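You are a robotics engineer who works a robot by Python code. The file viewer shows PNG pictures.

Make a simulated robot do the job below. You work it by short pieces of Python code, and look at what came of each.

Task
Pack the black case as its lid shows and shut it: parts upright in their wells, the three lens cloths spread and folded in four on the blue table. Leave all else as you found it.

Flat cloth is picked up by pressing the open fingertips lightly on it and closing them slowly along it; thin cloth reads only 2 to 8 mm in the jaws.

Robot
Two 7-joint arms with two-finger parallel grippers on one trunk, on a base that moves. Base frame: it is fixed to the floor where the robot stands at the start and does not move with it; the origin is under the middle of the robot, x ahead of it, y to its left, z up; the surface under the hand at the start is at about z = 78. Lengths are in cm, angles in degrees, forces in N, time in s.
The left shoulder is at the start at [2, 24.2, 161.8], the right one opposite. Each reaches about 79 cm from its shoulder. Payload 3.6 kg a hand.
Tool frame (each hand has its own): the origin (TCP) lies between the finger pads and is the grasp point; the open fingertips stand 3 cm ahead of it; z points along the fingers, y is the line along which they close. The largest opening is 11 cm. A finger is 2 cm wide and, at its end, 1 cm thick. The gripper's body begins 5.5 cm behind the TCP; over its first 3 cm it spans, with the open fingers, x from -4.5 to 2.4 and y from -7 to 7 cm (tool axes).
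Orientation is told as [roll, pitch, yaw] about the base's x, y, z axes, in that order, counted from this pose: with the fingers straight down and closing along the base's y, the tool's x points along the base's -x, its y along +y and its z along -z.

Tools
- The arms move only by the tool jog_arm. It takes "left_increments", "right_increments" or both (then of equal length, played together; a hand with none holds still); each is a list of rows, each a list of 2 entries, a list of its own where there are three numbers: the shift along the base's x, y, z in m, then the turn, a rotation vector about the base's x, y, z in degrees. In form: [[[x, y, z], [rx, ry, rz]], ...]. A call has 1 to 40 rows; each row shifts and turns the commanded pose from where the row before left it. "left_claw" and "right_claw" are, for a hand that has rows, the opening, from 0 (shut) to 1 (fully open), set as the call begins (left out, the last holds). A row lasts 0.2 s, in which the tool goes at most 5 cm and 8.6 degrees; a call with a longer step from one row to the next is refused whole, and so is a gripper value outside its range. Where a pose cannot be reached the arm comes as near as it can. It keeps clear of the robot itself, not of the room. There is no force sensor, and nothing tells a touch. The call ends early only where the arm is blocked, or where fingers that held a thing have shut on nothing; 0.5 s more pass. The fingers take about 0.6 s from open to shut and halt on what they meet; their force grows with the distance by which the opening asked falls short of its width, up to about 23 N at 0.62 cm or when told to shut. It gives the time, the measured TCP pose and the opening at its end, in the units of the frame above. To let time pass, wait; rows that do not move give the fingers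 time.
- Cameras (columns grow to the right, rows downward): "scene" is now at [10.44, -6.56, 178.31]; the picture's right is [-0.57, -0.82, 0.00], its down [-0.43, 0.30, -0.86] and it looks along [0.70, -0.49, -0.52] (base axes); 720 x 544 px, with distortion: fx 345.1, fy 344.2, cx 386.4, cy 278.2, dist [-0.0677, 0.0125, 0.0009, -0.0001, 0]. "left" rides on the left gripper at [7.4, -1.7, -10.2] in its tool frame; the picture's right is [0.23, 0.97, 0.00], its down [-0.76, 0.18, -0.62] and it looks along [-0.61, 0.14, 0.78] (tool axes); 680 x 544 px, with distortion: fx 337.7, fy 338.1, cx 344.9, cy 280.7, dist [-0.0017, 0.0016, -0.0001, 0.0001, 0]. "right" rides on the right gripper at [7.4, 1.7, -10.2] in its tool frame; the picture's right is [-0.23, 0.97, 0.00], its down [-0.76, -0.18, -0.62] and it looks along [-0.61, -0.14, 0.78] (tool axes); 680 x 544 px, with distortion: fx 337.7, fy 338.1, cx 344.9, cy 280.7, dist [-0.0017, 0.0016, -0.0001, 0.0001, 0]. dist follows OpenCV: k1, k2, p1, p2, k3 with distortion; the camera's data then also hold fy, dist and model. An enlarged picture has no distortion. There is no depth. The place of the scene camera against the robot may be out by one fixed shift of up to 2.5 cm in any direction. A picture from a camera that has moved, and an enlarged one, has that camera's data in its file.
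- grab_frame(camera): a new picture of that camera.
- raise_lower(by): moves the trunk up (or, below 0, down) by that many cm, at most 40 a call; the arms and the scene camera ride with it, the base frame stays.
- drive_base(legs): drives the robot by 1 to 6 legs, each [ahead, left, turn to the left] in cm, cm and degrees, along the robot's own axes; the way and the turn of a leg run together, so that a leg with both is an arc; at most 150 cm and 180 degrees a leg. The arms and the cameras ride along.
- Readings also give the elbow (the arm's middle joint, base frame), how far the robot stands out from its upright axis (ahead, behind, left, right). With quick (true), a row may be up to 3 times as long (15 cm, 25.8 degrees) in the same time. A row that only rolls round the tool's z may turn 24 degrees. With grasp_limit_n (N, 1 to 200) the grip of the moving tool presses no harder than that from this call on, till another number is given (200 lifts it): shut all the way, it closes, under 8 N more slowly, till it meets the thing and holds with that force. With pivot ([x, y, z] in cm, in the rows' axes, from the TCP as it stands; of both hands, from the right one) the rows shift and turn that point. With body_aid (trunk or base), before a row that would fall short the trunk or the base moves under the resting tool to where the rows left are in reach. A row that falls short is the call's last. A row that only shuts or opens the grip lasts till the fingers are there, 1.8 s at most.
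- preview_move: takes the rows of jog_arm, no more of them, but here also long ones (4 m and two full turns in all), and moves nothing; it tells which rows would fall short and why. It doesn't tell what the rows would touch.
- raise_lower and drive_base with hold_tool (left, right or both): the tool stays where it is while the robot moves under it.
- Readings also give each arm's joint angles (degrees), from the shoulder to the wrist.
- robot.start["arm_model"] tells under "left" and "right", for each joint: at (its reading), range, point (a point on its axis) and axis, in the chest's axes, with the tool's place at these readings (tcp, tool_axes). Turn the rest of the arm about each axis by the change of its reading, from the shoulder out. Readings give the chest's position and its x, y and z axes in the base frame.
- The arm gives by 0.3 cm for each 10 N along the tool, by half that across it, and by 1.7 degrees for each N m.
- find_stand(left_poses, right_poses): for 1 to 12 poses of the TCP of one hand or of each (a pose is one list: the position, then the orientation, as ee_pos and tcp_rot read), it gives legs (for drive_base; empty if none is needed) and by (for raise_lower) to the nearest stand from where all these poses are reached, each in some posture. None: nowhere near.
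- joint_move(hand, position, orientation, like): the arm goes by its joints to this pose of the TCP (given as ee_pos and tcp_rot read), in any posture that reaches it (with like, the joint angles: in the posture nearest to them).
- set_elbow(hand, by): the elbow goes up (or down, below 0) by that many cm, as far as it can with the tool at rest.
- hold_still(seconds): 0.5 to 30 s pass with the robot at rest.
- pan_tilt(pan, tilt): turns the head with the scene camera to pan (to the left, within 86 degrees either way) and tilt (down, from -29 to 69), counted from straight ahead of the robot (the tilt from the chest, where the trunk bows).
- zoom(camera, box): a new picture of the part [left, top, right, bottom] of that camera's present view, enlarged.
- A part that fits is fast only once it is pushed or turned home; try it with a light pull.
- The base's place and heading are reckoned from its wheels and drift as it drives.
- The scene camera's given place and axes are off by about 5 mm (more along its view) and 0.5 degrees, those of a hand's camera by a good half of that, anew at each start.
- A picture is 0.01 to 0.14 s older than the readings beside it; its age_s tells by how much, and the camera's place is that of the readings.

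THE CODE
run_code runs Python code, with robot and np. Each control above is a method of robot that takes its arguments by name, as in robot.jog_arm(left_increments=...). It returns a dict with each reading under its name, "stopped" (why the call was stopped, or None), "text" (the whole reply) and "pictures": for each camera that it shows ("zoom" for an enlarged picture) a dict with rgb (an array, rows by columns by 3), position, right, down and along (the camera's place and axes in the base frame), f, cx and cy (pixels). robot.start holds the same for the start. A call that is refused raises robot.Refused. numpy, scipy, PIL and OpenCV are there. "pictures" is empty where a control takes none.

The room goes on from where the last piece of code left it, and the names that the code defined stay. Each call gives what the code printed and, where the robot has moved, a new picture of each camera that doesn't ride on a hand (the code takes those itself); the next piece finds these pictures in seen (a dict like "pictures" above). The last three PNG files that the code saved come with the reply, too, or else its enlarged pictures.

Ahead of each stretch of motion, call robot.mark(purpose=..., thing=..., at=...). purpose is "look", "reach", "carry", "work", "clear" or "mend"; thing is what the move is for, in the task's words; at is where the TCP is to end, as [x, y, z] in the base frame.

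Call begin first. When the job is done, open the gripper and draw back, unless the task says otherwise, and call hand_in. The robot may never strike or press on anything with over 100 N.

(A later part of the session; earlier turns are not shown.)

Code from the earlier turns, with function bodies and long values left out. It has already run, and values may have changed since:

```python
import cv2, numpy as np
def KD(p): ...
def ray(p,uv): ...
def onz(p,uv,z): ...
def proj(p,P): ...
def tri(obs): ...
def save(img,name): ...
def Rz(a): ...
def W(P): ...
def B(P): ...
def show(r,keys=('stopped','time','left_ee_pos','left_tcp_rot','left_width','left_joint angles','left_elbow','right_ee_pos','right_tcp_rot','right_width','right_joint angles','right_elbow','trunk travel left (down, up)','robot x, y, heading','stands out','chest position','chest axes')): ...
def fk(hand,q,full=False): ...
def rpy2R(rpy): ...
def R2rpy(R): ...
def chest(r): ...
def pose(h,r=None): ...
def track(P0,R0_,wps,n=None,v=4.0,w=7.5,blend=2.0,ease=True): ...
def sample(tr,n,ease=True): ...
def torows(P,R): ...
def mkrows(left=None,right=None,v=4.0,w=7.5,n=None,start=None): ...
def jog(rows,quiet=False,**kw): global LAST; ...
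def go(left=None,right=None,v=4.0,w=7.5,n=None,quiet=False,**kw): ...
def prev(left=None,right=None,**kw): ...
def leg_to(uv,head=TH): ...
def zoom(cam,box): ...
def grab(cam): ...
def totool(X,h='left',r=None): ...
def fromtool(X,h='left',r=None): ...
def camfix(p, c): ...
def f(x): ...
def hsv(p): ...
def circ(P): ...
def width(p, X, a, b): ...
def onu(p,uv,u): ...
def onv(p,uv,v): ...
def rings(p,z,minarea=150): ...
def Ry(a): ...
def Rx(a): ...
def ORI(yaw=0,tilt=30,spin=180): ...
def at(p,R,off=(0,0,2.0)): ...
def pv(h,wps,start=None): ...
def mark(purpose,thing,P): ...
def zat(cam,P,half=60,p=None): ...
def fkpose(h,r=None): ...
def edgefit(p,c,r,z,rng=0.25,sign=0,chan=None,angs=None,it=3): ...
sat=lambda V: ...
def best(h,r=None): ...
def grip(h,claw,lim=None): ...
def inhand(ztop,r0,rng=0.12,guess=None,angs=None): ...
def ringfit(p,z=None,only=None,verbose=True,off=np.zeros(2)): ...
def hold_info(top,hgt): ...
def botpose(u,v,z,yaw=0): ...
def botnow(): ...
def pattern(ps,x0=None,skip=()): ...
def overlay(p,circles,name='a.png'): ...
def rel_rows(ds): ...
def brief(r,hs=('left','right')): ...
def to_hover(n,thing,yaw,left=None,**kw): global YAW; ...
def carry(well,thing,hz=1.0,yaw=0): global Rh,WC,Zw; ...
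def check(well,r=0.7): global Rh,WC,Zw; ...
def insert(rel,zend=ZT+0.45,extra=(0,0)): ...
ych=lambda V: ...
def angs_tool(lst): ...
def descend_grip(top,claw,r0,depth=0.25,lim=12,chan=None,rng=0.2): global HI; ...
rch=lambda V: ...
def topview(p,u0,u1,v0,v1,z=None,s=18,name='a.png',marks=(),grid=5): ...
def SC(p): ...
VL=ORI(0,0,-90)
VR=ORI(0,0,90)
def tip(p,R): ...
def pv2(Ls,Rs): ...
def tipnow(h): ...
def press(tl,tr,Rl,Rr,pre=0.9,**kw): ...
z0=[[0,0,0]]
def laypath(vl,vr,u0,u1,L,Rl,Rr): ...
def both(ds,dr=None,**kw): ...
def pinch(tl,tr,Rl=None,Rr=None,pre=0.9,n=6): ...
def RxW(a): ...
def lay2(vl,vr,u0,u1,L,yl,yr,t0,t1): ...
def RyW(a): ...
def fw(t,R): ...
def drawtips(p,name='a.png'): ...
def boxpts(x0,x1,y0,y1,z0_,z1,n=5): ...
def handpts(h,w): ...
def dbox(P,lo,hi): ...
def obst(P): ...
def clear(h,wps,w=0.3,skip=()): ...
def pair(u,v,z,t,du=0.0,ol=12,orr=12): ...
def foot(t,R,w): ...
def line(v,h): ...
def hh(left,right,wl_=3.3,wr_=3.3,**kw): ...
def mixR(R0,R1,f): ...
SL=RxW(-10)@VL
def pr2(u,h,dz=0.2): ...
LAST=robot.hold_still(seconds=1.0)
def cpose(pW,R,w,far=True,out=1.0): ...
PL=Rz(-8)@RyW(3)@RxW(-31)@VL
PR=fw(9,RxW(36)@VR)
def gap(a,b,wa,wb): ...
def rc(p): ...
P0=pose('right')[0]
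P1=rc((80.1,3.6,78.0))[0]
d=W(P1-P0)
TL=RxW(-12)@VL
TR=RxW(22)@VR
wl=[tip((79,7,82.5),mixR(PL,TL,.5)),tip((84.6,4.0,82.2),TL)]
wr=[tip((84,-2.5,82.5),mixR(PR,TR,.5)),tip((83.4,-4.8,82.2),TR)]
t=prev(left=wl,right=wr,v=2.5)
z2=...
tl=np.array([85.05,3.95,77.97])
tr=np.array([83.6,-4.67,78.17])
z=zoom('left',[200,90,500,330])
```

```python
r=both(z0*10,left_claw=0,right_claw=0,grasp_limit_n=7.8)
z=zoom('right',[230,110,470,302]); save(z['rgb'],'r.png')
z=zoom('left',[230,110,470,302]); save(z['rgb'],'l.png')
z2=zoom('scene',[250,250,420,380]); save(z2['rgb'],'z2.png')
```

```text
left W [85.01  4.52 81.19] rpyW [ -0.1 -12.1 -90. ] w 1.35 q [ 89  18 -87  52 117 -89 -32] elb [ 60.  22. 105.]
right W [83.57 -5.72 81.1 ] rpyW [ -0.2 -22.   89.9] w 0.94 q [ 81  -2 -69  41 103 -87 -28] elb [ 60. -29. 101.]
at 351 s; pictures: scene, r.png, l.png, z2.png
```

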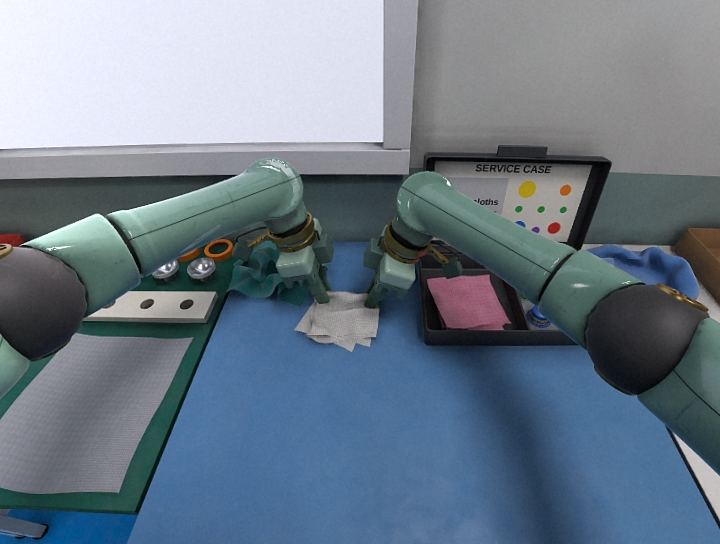

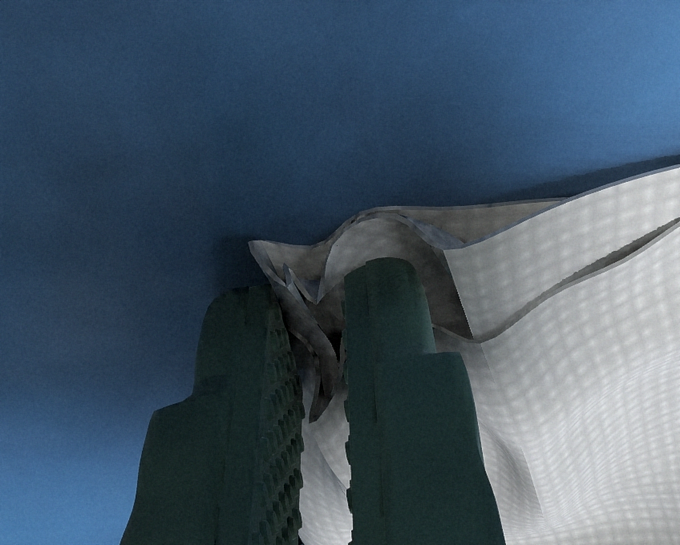

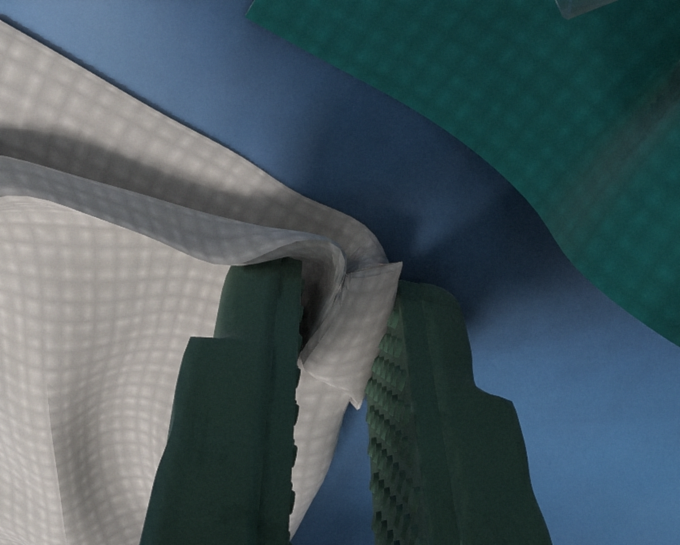

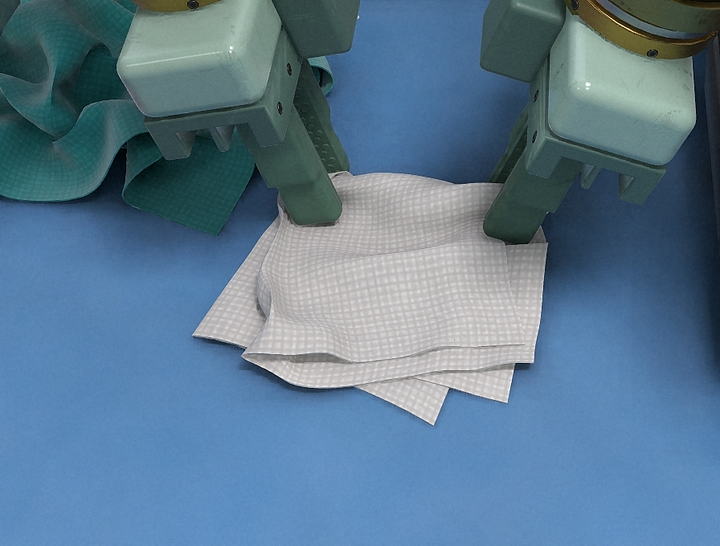

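```python
mark('carry','white lens cloth',B((88.3,-17.2,83)))
r=both([[0,0,0.1],[0,0,0.1],[0,0,0]],left_claw=0,right_claw=0,grasp_limit_n=18)
z=zoom('right',[230,110,470,302]); save(z['rgb'],'r.png')
z=zoom('left',[230,110,470,302]); save(z['rgb'],'l.png')
```

```text
left W [85.01  4.52 81.22] rpyW [ -0.2 -12.3 -90. ] w 0.49 q [ 89  18 -87  52 117 -89 -32] elb [ 60.  22. 105.]
right W [83.54 -5.69 81.3 ] rpyW [ -0.1 -21.8  89.8] w 0.65 q [ 81  -1 -69  42 103 -88 -27] elb [ 60. -29. 102.]
at 353 s; pictures: scene, r.png, l.png
```

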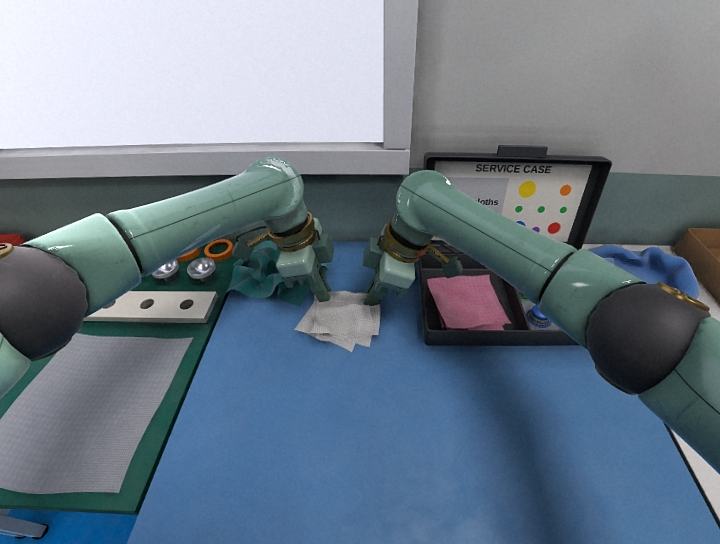

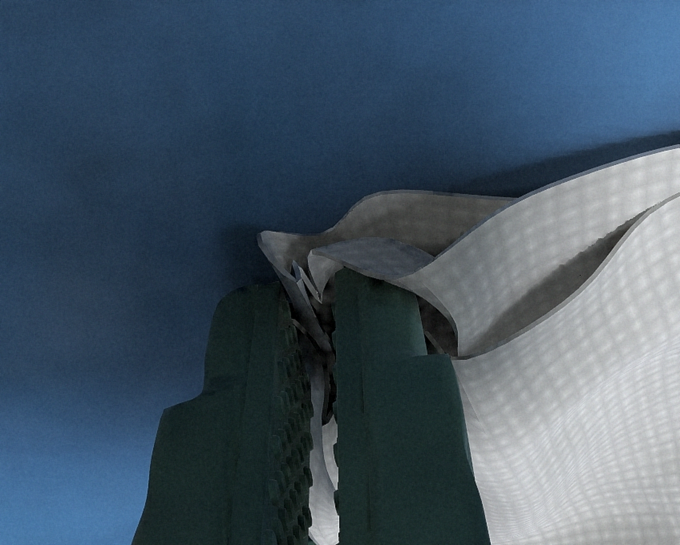

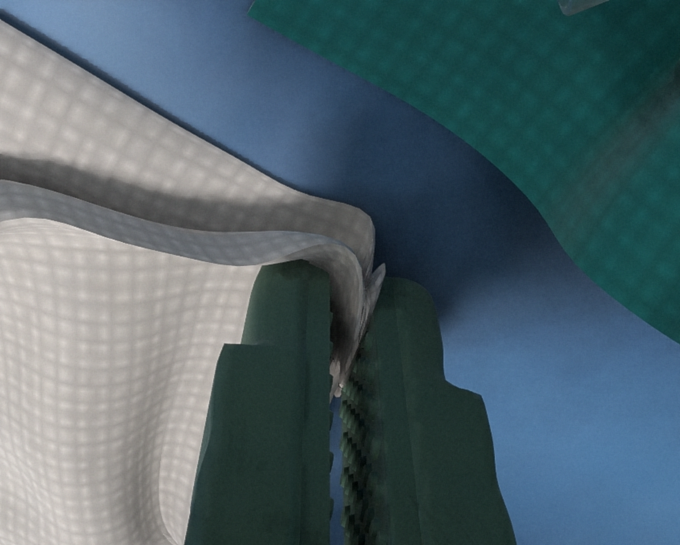

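```python
sep=8.7
pts=[pair(84.8,3.95,82,0,du=-1.3,ol=12,orr=21),pair(83,3.6,88.5,0,du=-0.8,ol=12,orr=18),pair(78,1.5,92.3,0,du=-0.3,ol=11,orr=16),pair(71.5,-5,92.8,0,ol=11,orr=14),pair(70,-13,92.2,0,ol=11,orr=14),pair(70.3,-17.2,91.6,0,ol=11,orr=14)]
print(gap(pts[-1][0],pts[-1][1],0.5,0.6))
t=pv2([a for a,b in pts],[b for a,b in pts])
if 'every row' in t:
    r=go(left=[a for a,b in pts],right=[b for a,b in pts],v=2.8)
    z=zoom('right',[180,20,520,292]); save(z['rgb'],'r.png')
    z=zoom('left',[180,20,520,292]); save(z['rgb'],'l.png')
    z2=zoom('scene',[380,250,600,420]); save(z2['rgb'],'z2.png')
```

```text
{('body', 'body'): 3.6}
every row is in reach
left W [ 70.24 -16.64  94.43] rpyW [  0.2 -10.6 -89.9] w 0.39 q [106   3 -92  82 124 -93  16] elb [ 61.  15. 114.]
right W [ 70.27 -26.55  94.4 ] rpyW [  0.2 -14.1  89.9] w 0.62 q [  90   48  -72  108  126 -108    4] elb [ 53. -54. 108.]
at 356 s; pictures: scene, r.png, l.png, z2.png
```

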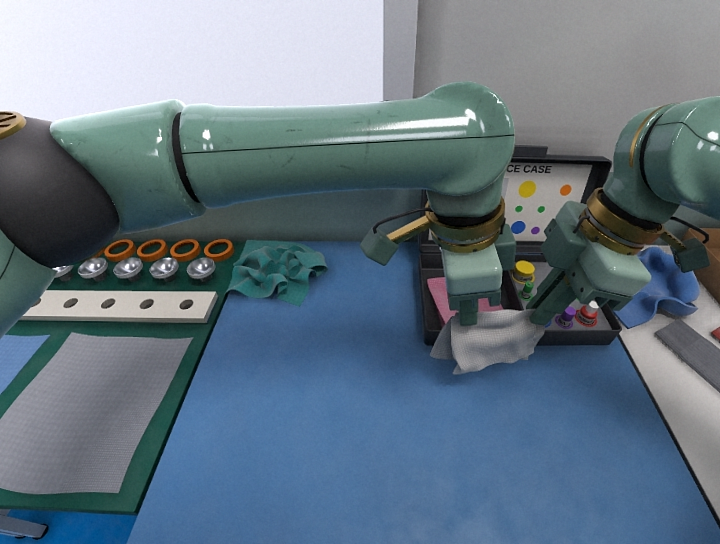

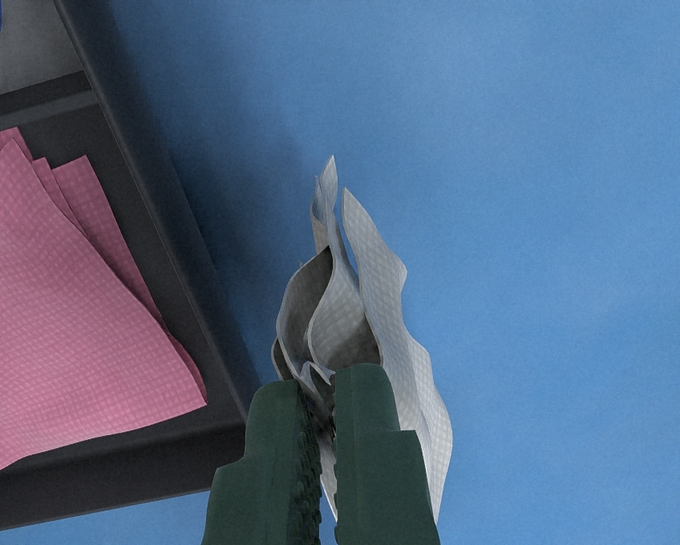

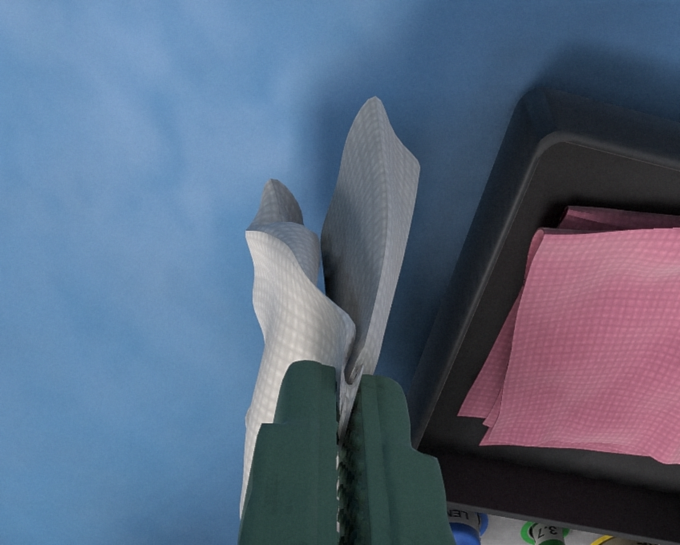

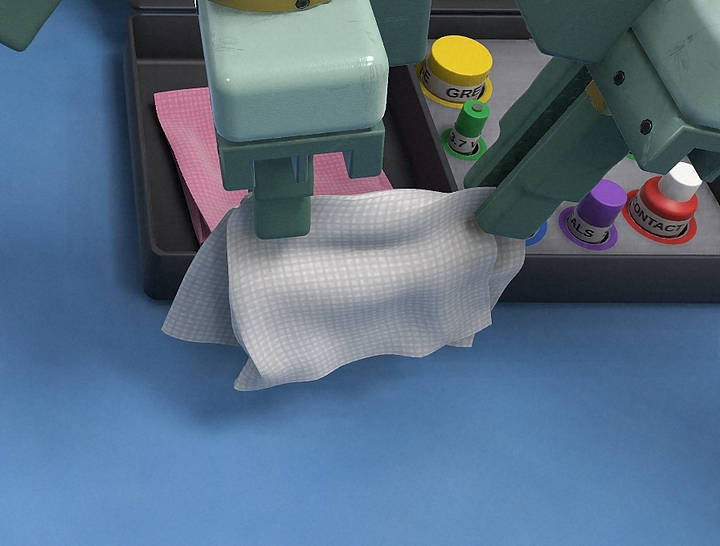

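```python
zl=zoom('left',[180,20,520,292]);zr=zoom('right',[180,20,520,292]);zs=SC(z2)
for a,b in [((161,330),(375,97)),((236,388),(272,180))]:
    X,res=tri([(zs,a),(zl,b)]);print(np.round(W(X),1),np.round(res,2))
for a,b in [((472,346),(333,156)),((492,322),(345,188)),((472,346),(318,178))]:
    X,res=tri([(zs,a),(zr,b)]);print(np.round(W(X),1),np.round(res,2))
print(np.round(W(onu(zs,(524,255),70.5)),1),np.round(W(onu(zs,(200,250),71.5)),1))
```

```text
[ 70.4 -13.6  82.6] [0.12 0.12]
[ 68.  -16.9  81.6] [0.15 0.15]
[ 69.4 -27.5  83.2] [0.05 0.05]
[ 69.2 -27.7  85.5] [0.07 0.07]
[ 69.6 -27.3  83.4] [0.29 0.29]
[76.   1.4 88.6] [71.7 14.  87.3]
at 356 s; pictures: 702_zoom.png, 703_zoom.png
```

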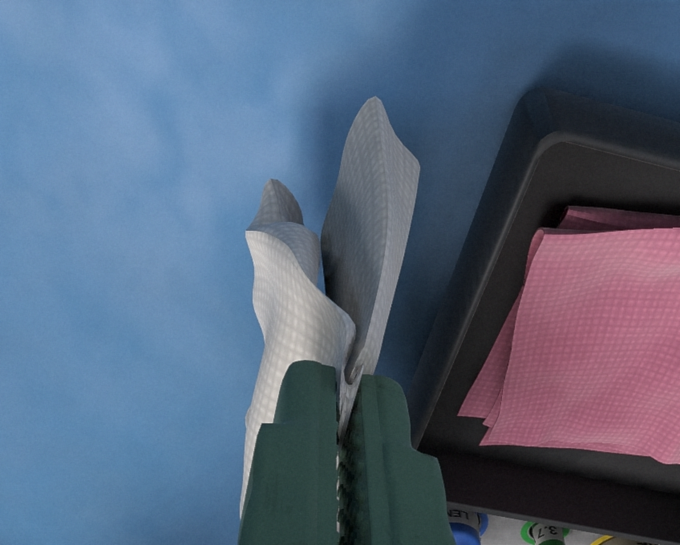

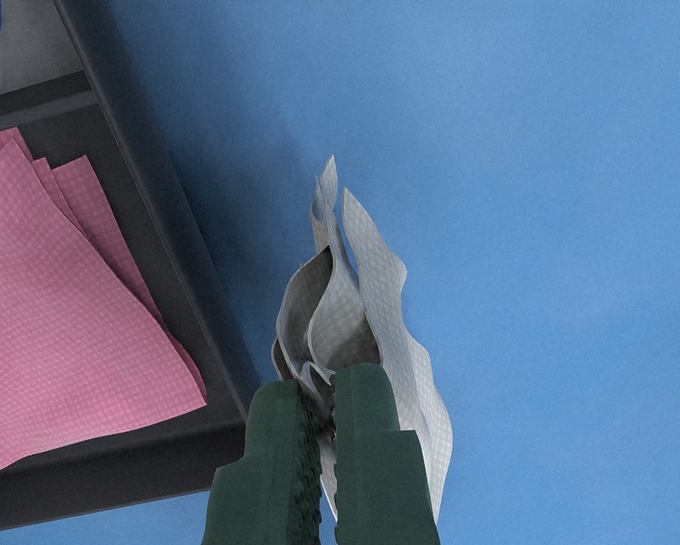

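```python
vl=-17.65
pts=[pair(u,vl,z,t_,ol=10,orr=13) for u,z,t_ in [(72.5,90.2,4),(76,89.2,10),(80.3,87.3,13),(84.6,84.2,17),(87.5,81.2,19),(88.3,80.0,19)]]
clear('left',[pose('left')]+[a for a,b in pts],w=2.3);clear('right',[pose('right')]+[b for a,b in pts],w=2.3)
print(gap(pts[-1][0],pts[-1][1],2.3,2.3))
t=pv2([a for a,b in pts],[b for a,b in pts])
if 'every row' in t:
    mark('carry','white lens cloth',pts[-1][0][0])
    r=go(left=[a for a,b in pts],right=[b for a,b in pts],v=2.2)
    z=zoom('right',[200,60,680,444]); save(z['rgb'],'r.png')
    z=zoom('left',[0,60,480,444]); save(z['rgb'],'l.png')
    z2=zoom('scene',[400,230,600,380]); save(z2['rgb'],'z2.png')
```

```text
left {('finger', 'table'): 1.3}
right {('finger', 'div'): 1.0, ('finger', 'table'): 1.2, ('body', 'parts'): 1.4}
{('body', 'body'): 3.3}
every row is in reach
left W [ 87.38 -17.11  82.82] rpyW [ 19.3  -9.7 -93.4] w 0.36 q [ 90 -18 -91  24  97 -70 -28] elb [ 58.   3. 106.]
right W [ 87.42 -27.1   82.81] rpyW [-19.5 -12.3  94.6] w 0.62 q [ 76  30 -64  71  88 -83 -33] elb [ 56. -46. 100.]
at 359 s; pictures: scene, r.png, l.png, z2.png
```

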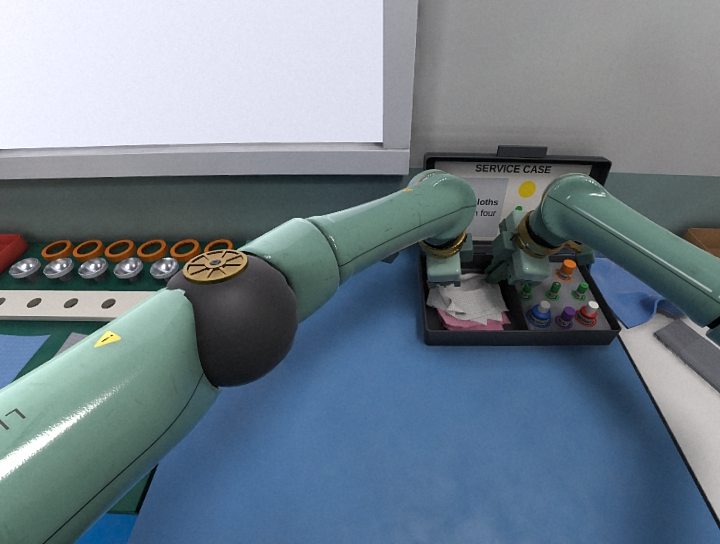

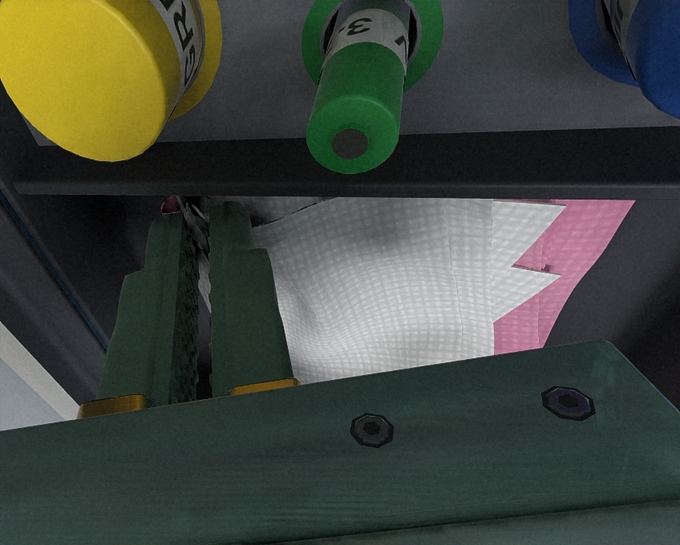

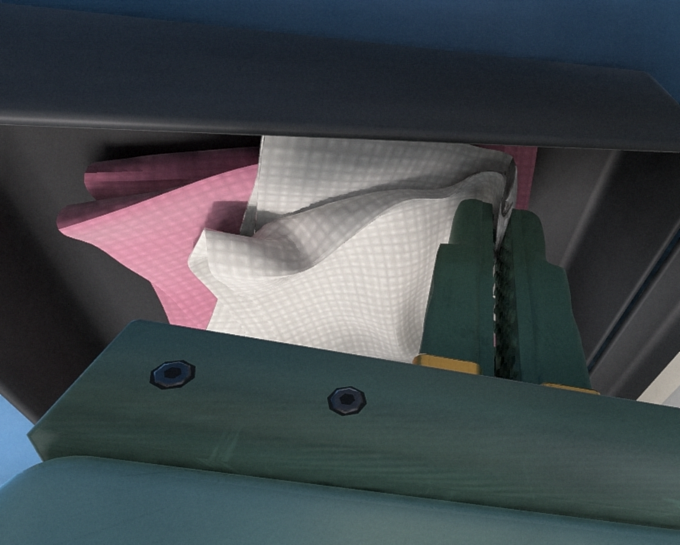

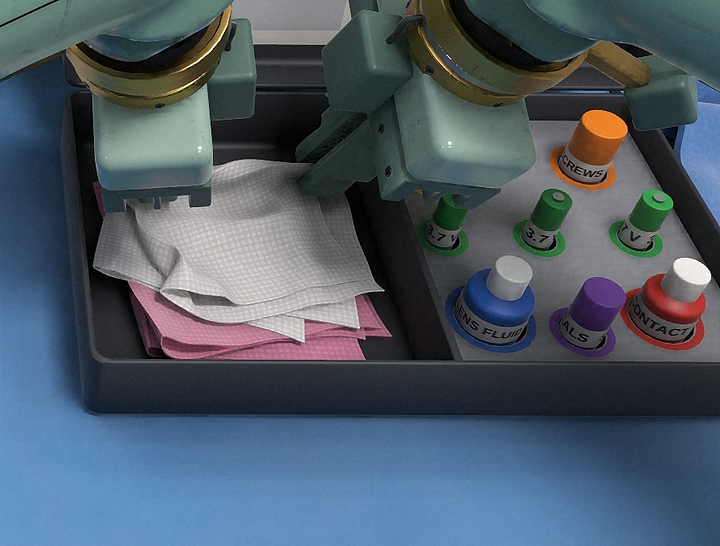

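```python
zr=zoom('right',[200,60,680,444]);zl=zoom('left',[0,60,480,444])
z3=zoom('scene',[420,265,530,345]); save(z3['rgb'],'z3.png')
zs=SC(z2)
for a,b in [((359,327),(565,205)),((304,343),(560,275))]:
    X,res=tri([(zs,a),(zr,b)]);print(np.round(W(X),1),np.round(res,2))
for a,b in [((160,288),(203,230))]:
    X,res=tri([(zs,a),(zl,b)]);print(np.round(W(X),1),np.round(res,2))
for q in [(384,290),(94,266),(391,335)]:
    print(q,[np.round(W(onz(zs,q,zz)),1) for zz in (78.6,79.2,79.8)])
print(np.round(W(fromtool([[1,1.3,3],[1,-1.3,3],[-1,1.3,3],[-1,-1.3,3]],'right')),2))
```

```text
[ 79.1 -27.1  79.3] [0.15 0.15]
[ 78.3 -24.3  79. ] [0.12 0.12]
[ 80.7 -17.4  80.1] [0.21 0.21]
(384, 290) [array([ 82.1, -29.1,  78.6]), array([ 81.6, -28.8,  79.2]), array([ 81.1, -28.5,  79.8])]
(94, 266) [array([ 83.5, -14.7,  78.6]), array([ 83. , -14.6,  79.2]), array([ 82.5, -14.5,  79.8])]
(391, 335) [array([ 79.3, -28.7,  78.6]), array([ 78.9, -28.4,  79.2]), array([ 78.4, -28.2,  79.8])]
[[ 87.22 -27.4   79.41]
 [ 89.67 -27.38  80.26]
 [ 87.06 -25.45  79.84]
 [ 89.52 -25.44  80.68]]
at 359 s; pictures: z3.png
```

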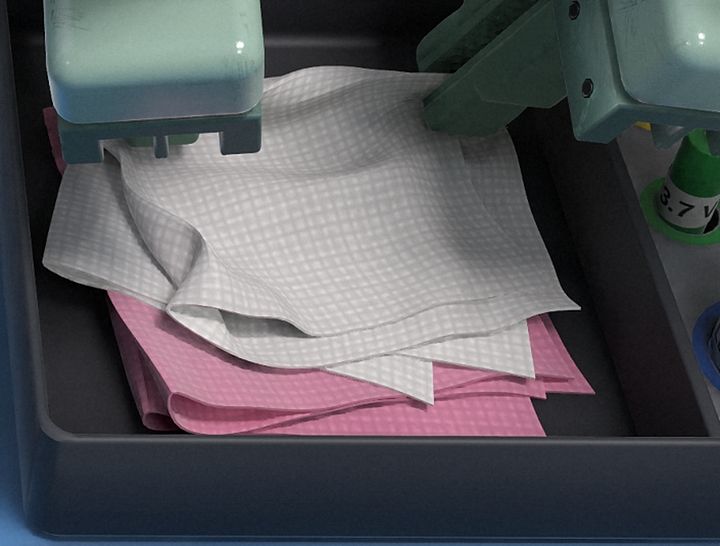

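```python
mark('clear','white lens cloth',B((85,-17.6,90)))
r=both([[0,0,-0.1]],[[0,0,-0.42]],quiet=True)
r=both([[0.1,0,0.1],[0.1,0,0.2],[0.1,0,0.3],[0.1,0,0.6],[0,0,1.2],[-0.6,0,2.2],[-1.8,0,2.5]],[[0,0.4,0.1],[0,0.4,0.05],[0,0.15,0.1],[0,0,0.6],[-0.1,0,1.4],[-0.8,0,2.4],[-1.8,0,2.8]],left_claw=0.21,right_claw=0.42)
z3=zoom('scene',[415,255,535,345]); save(z3['rgb'],'z3.png')
z=zoom('left',[100,40,580,424]); save(z['rgb'],'l.png')
z=zoom('right',[150,40,630,424]); save(z['rgb'],'r.png')
```

```text
left W [ 85.39 -17.07  89.77] rpyW [ 19.2  -9.8 -93.3] w 2.26 q [ 98  -8 -92  48 100 -79 -11] elb [ 61.   8. 110.]
right W [ 84.67 -26.17  89.79] rpyW [-19.7 -12.3  94.5] w 4.63 q [ 81  35 -64  84  95 -93 -20] elb [ 56. -48. 103.]
at 362 s; pictures: scene, z3.png, l.png, r.png
```

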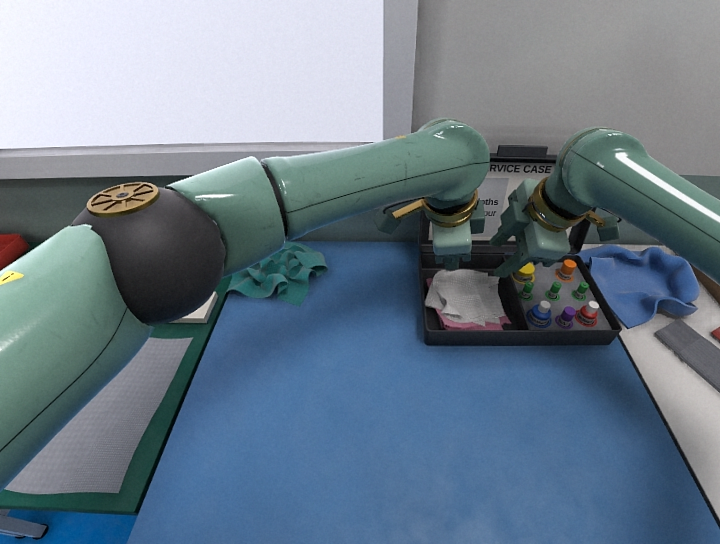

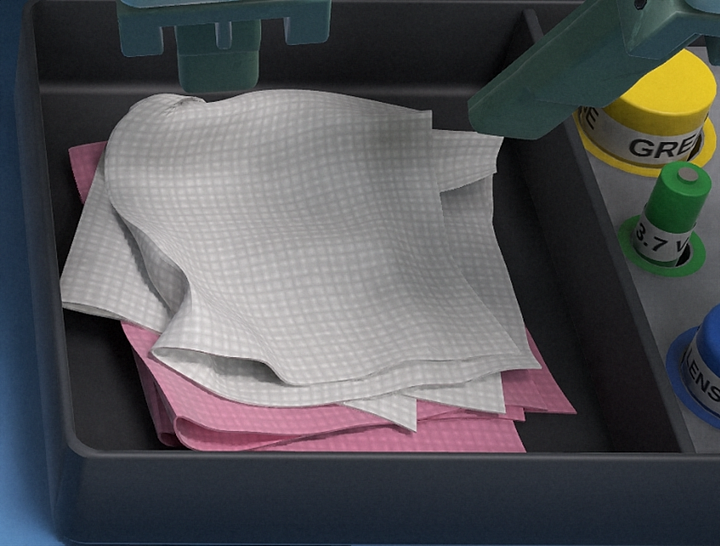

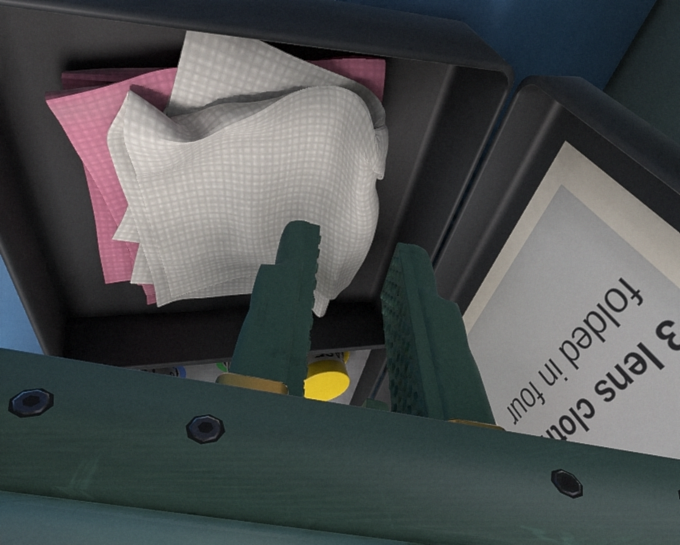

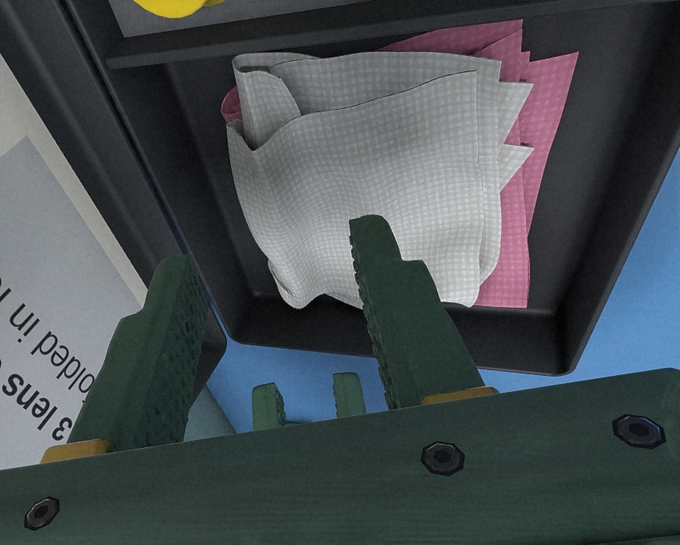

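```python
zr=zoom('right',[150,40,630,424]);zl=zoom('left',[100,40,580,424]);zs=SC(z3)
C=[]
for a,b in [((541,367),(501,60)),((516,356),(476,71)),((505,413),(532,83)),((417,432),(534,147)),((502,137),(233,58)),((431,111),(226,122))]:
    X,res=tri([(zs,a),(zr,b)]);C.append(W(X));print(np.round(W(X),1),np.round(res,2))
print(np.round([[np.linalg.norm(a[:2]-b[:2]) for a in C[:4]] for b in C[:4]],1))
for a,b in [((152,351),(130,91)),((62,302),(187,31)),((160,93),(382,130))]:
    X,res=tri([(zs,a),(zl,b)]);print(np.round(W(X),1),np.round(res,2))
topview(zs,74,94,-31,-12,s=36,name='a.png',grid=2,z=79.4)
topview(zl,74,94,-31,-12,s=36,name='b.png',grid=2,z=79.4)
topview(zr,74,94,-31,-12,s=36,name='c.png',grid=2,z=79.4)
```

```text
[ 79.7 -27.7  79.8] [0.14 0.14]
[ 80.4 -27.2  79.4] [0.13 0.13]
[ 78.6 -26.5  79.2] [0.11 0.11]
[ 78.1 -24.   78.9] [0.1 0.1]
[ 88.9 -28.6  79.7] [0.18 0.18]
[ 89.8 -26.4  80.1] [0.12 0.12]
[[0.  0.8 1.6 4. ]
 [0.8 0.  1.9 3.9]
 [1.6 1.9 0.  2.6]
 [4.  3.9 2.6 0. ]]
[ 80.4 -16.5  79.6] [0.21 0.21]
[ 82.2 -14.2  79.6] [0.04 0.04]
[ 90.2 -17.4  79.9] [0.67 0.67]
at 362 s; pictures: a.png, b.png, c.png
```

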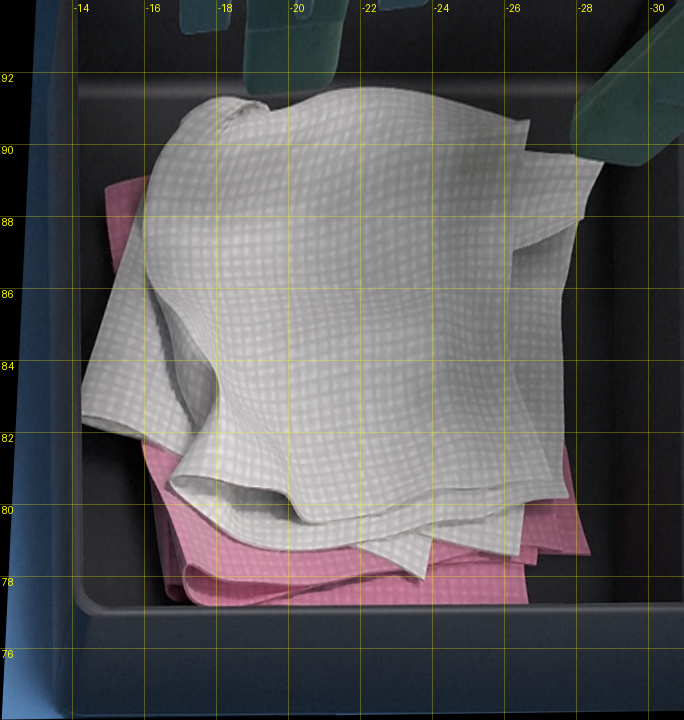

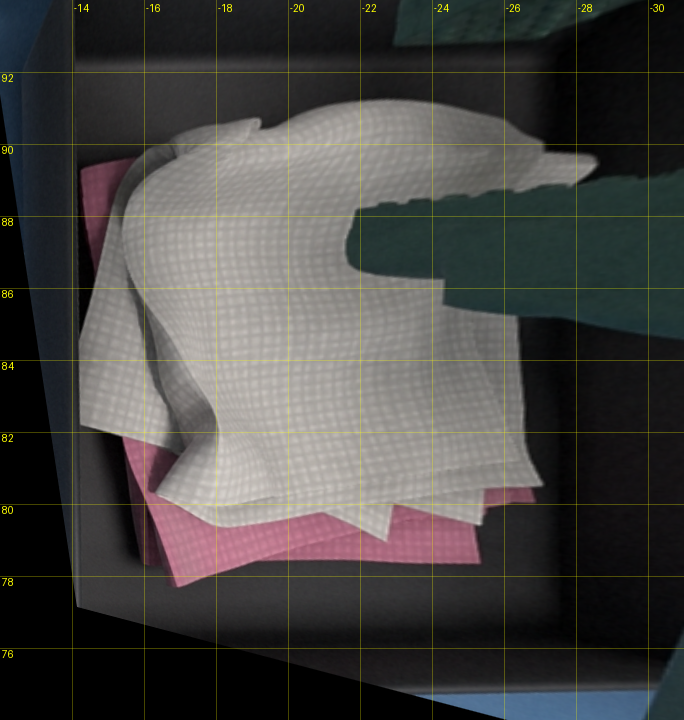

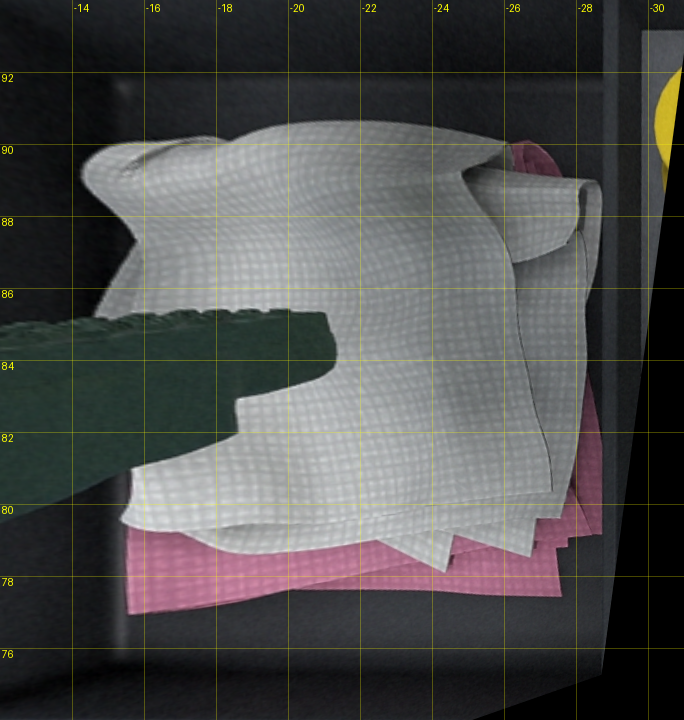

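```python
z2=zoom('scene',[215,230,345,320]); save(z2['rgb'],'z2.png')
topview(SC(z2),78,102,2,26,s=32,name='a.png',grid=2,z=78.1)
```

```text
at 362 s; pictures: z2.png, a.png
```

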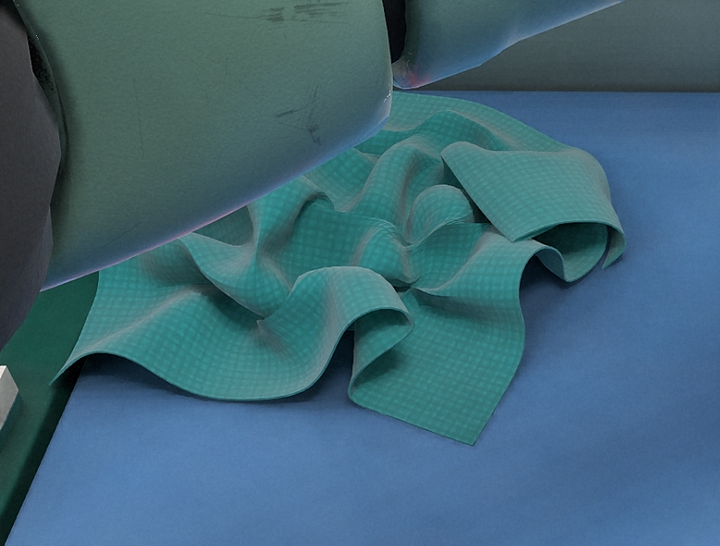

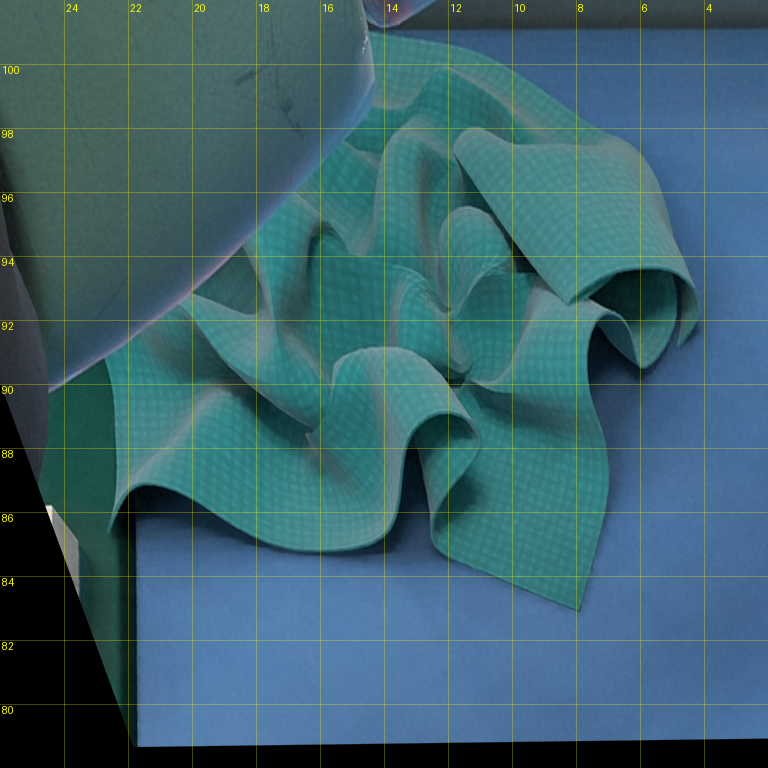

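```python
RrT=ORI(22,43,180);RlT=ORI(-10,20,-180)
def edge(Q,R): return at(Q,R,(-1,0,3))
print(np.round(W(RrT.T),2))
Q=np.array([84.95,9.2,77.8])
P0l,R0l=pose('left');P0r,R0r=pose('right')
wl=[tip((81,-8,90),mixR(R0l,RlT,.2)),tip((78,10,90),mixR(R0l,RlT,.65)),tip((80,21,87),RlT)]
wr=[tip((80.5,-21,89.5),mixR(R0r,RrT,.2)),tip((79,-6,87.5),mixR(R0r,RrT,.65)),edge(Q+[-2.3,-0.9,3.2],RrT)]
hh(wl,wr,wl_=3,wr_=3)
t=pv2(wl+[wl[-1]],wr+[edge(Q,RrT)])
print(gap(wl[-1],edge(Q,RrT),3,3))
clear('right',[pose('right')]+wr+[edge(Q,RrT)],w=3);clear('left',[pose('left')]+wl,w=3)
t=prev(left=wl,right=wr)
```

```text
[[ 0.68  0.27  0.68]
 [ 0.37 -0.93 -0.  ]
 [ 0.63  0.26 -0.73]]
[2.5 2.5 2.6 2.6 2.2 2.1 2.4 2.5 2.8 3.1 3.3 3.  3.1 3.  2.8 2.9 2.9]
every row is in reach
{('body', 'wrist'): 3.5}
right {('finger', 'table'): -0.0}
left {}
every row is in reach
at 362 s; pictures: scene
```

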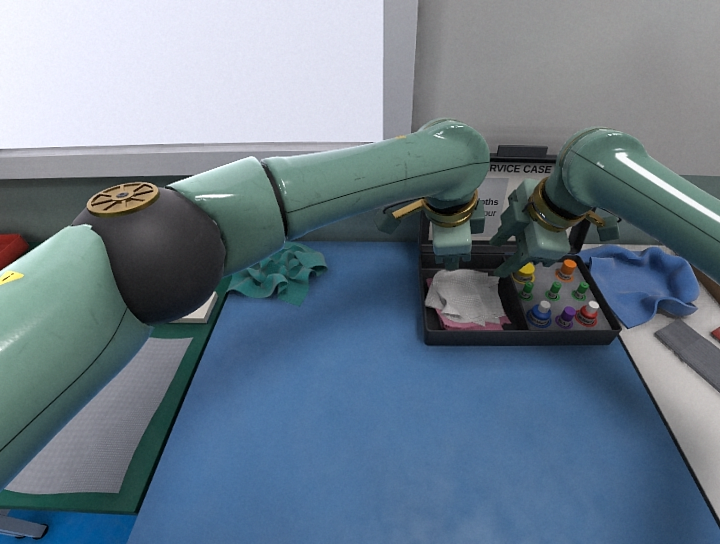

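```python
wl=[tip((81,-4,90.5),mixR(R0l,RlT,.2)),tip((79.5,13.5,90),mixR(R0l,RlT,.65)),tip((81.5,22,87.5),RlT)]
hh(wl,wr,wl_=3,wr_=3)
t=prev(left=wl,right=wr)
if 'every row' in t:
    mark('reach','teal lens cloth',edge(Q,RrT)[0])
    r=go(left=wl,right=wr,left_claw=0.255,right_claw=0.245)
    pr=grab('right');pl=grab('left')
    m=[W(B(Q)+RrT@np.array([x+1,s_*y,0])) for x in(-1,1) for s_ in(1,-1) for y in(1.35,2.35)]
    topview(pr,78,96,2,20,s=40,name='r.png',grid=2,z=78.05,marks=m)
    topview(pl,78,102,2,26,s=32,name='l.png',grid=2,z=78.05,marks=m)
    save(pr['rgb'],'r2.png')
```

```text
[2.8 3.4 4.2 4.8 4.8 4.8 5.  5.3 5.6 5.9 6.2 5.6 5.  4.5 4.2 4.1 4.1]
every row is in reach
left W [80.56 22.18 90.32] rpyW [ -0.1  20.  170.1] w 2.78 q [  94   55  -85   96   99  -85 -124] elb [ 50.  40. 109.]
right W [81.37  7.79 83.96] rpyW [  -0.1   43.2 -158.1] w 2.7 q [ 84 -11 -92  61  54 -70 -96] elb [ 59. -24. 102.]
at 366 s; pictures: scene, r.png, l.png, r2.png
```

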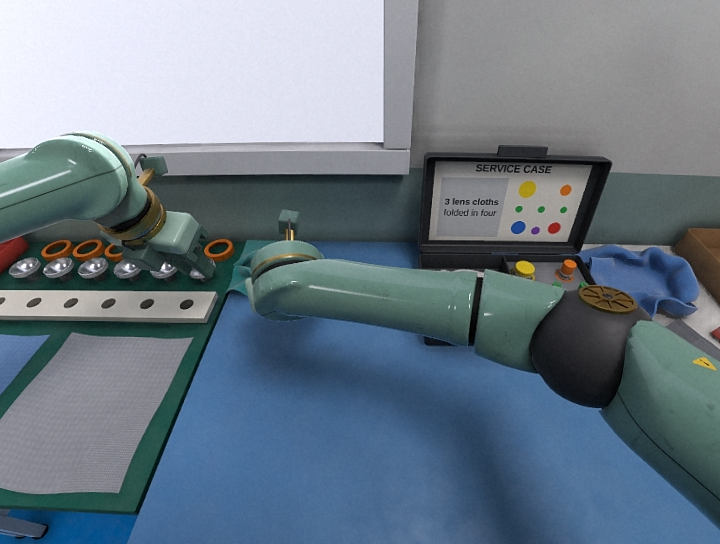

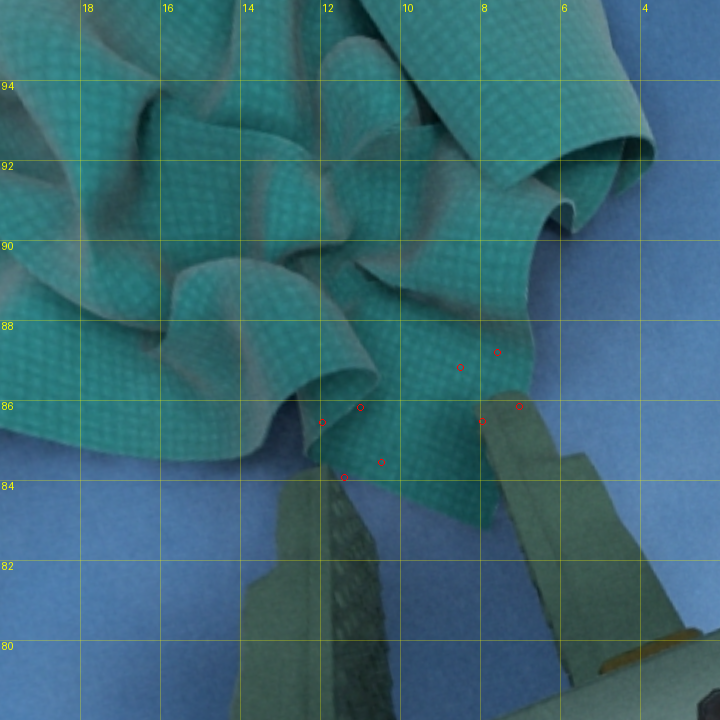

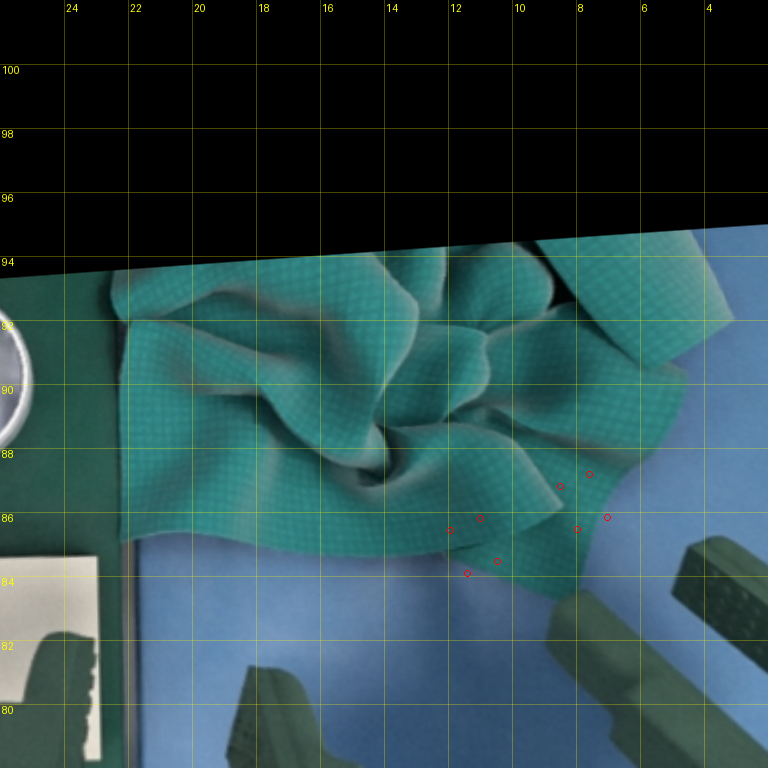

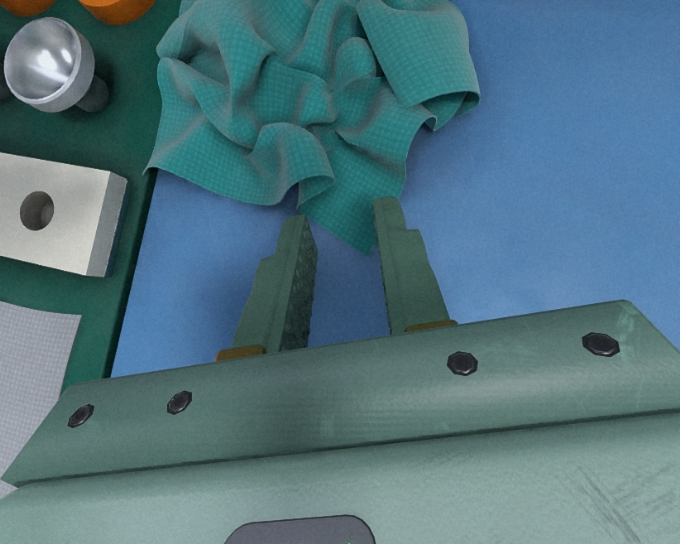

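```python
Q=np.array([84.85,9.05,77.77])
a=mkrows(right=[edge(Q+[-0.35,-0.15,0.8],RrT)],v=1.6)
a['right_increments']+=rel_rows([[0.3,0.13,-0.5],[0.05,0.02,-0.3]])
mark('reach','teal lens cloth',edge(Q,RrT)[0])
r=jog(a,quiet=True);print(np.round(W(fromtool([[-1,0,3]],'right')),2))
r=jog({'right_increments':rel_rows(z0*7)},right_claw=0,grasp_limit_n=7.5)
z=zoom('right',[200,90,500,330]); save(z['rgb'],'r.png')
pl=grab('left');save(pl['rgb'],'l.png')
```

```text
[[84.89  9.14 77.99]]
right W [83.66  8.63 80.87] rpyW [  -0.3   43.1 -158.1] w 0.18 q [  81  -18  -93   45   52  -59 -105] elb [ 57. -21. 101.]
at 370 s; pictures: scene, r.png, l.png
```

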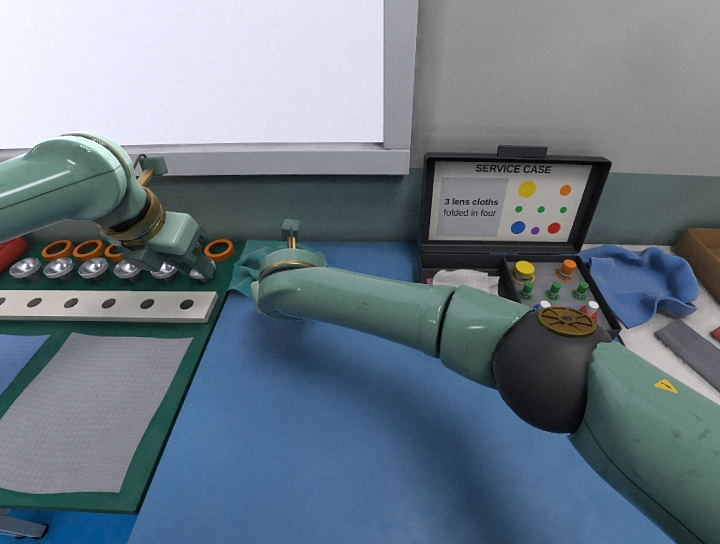

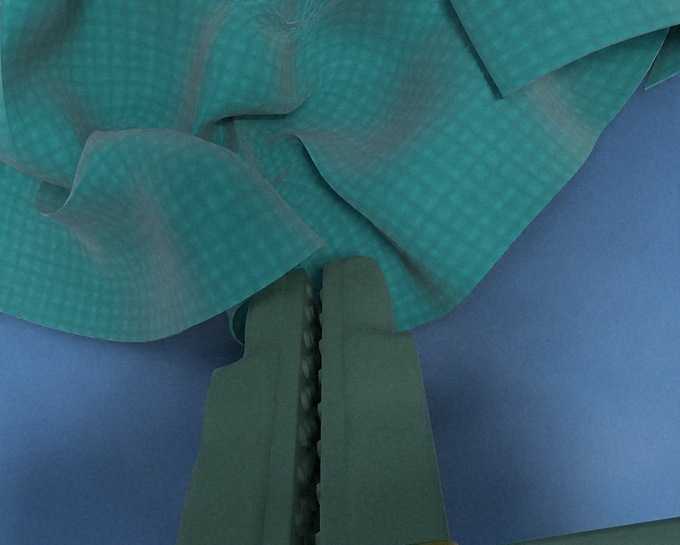

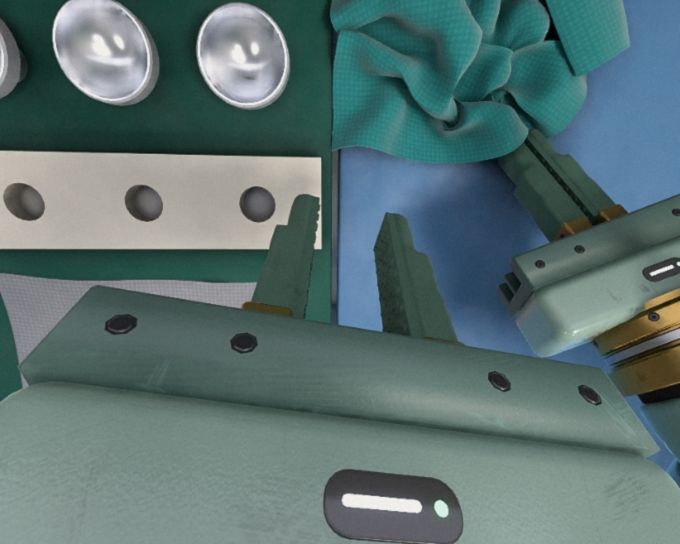

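```python
wr=[tip((84.3,7.3,80.0),ORI(22,41,180)),tip((82.8,2.5,80.8),ORI(22,33,180)),tip((82.3,-2.0,80.6),ORI(24,25,180))]
wl=[tip((82,21,86.5),RlT),tip((83,19,85),RlT),tip((83.5,17.5,83.5),RlT)]
hh(wl,wr,wl_=3,wr_=.3,v=2)
t=prev(left=wl,right=wr,v=2)
if 'every row' in t:
    mark('work','teal lens cloth',wr[-1][0])
    r=go(left=wl,right=wr,v=2.0,right_claw=0,grasp_limit_n=16)
    pl=grab('left');save(pl['rgb'],'l2.png')
    topview(pl,76,100,0,24,s=32,name='l.png',grid=2,z=78.05)
    z2=zoom('scene',[215,225,430,345]); save(z2['rgb'],'z2.png')
```

```text
[4.6 4.4 4.8 5.3 5.9 6.7 7.4 7.7]
every row is in reach
left W [82.57 17.65 86.25] rpyW [ -0.1  20.  170.1] w 2.78 q [  90   46  -86   90   93  -81 -121] elb [ 53.  36. 107.]
right W [81.11 -2.57 83.02] rpyW [   0.2   24.7 -156.1] w 0.18 q [  85    3  -86   70   78  -83 -109] elb [ 60. -31. 103.]
at 372 s; pictures: scene, l2.png, l.png, z2.png
```

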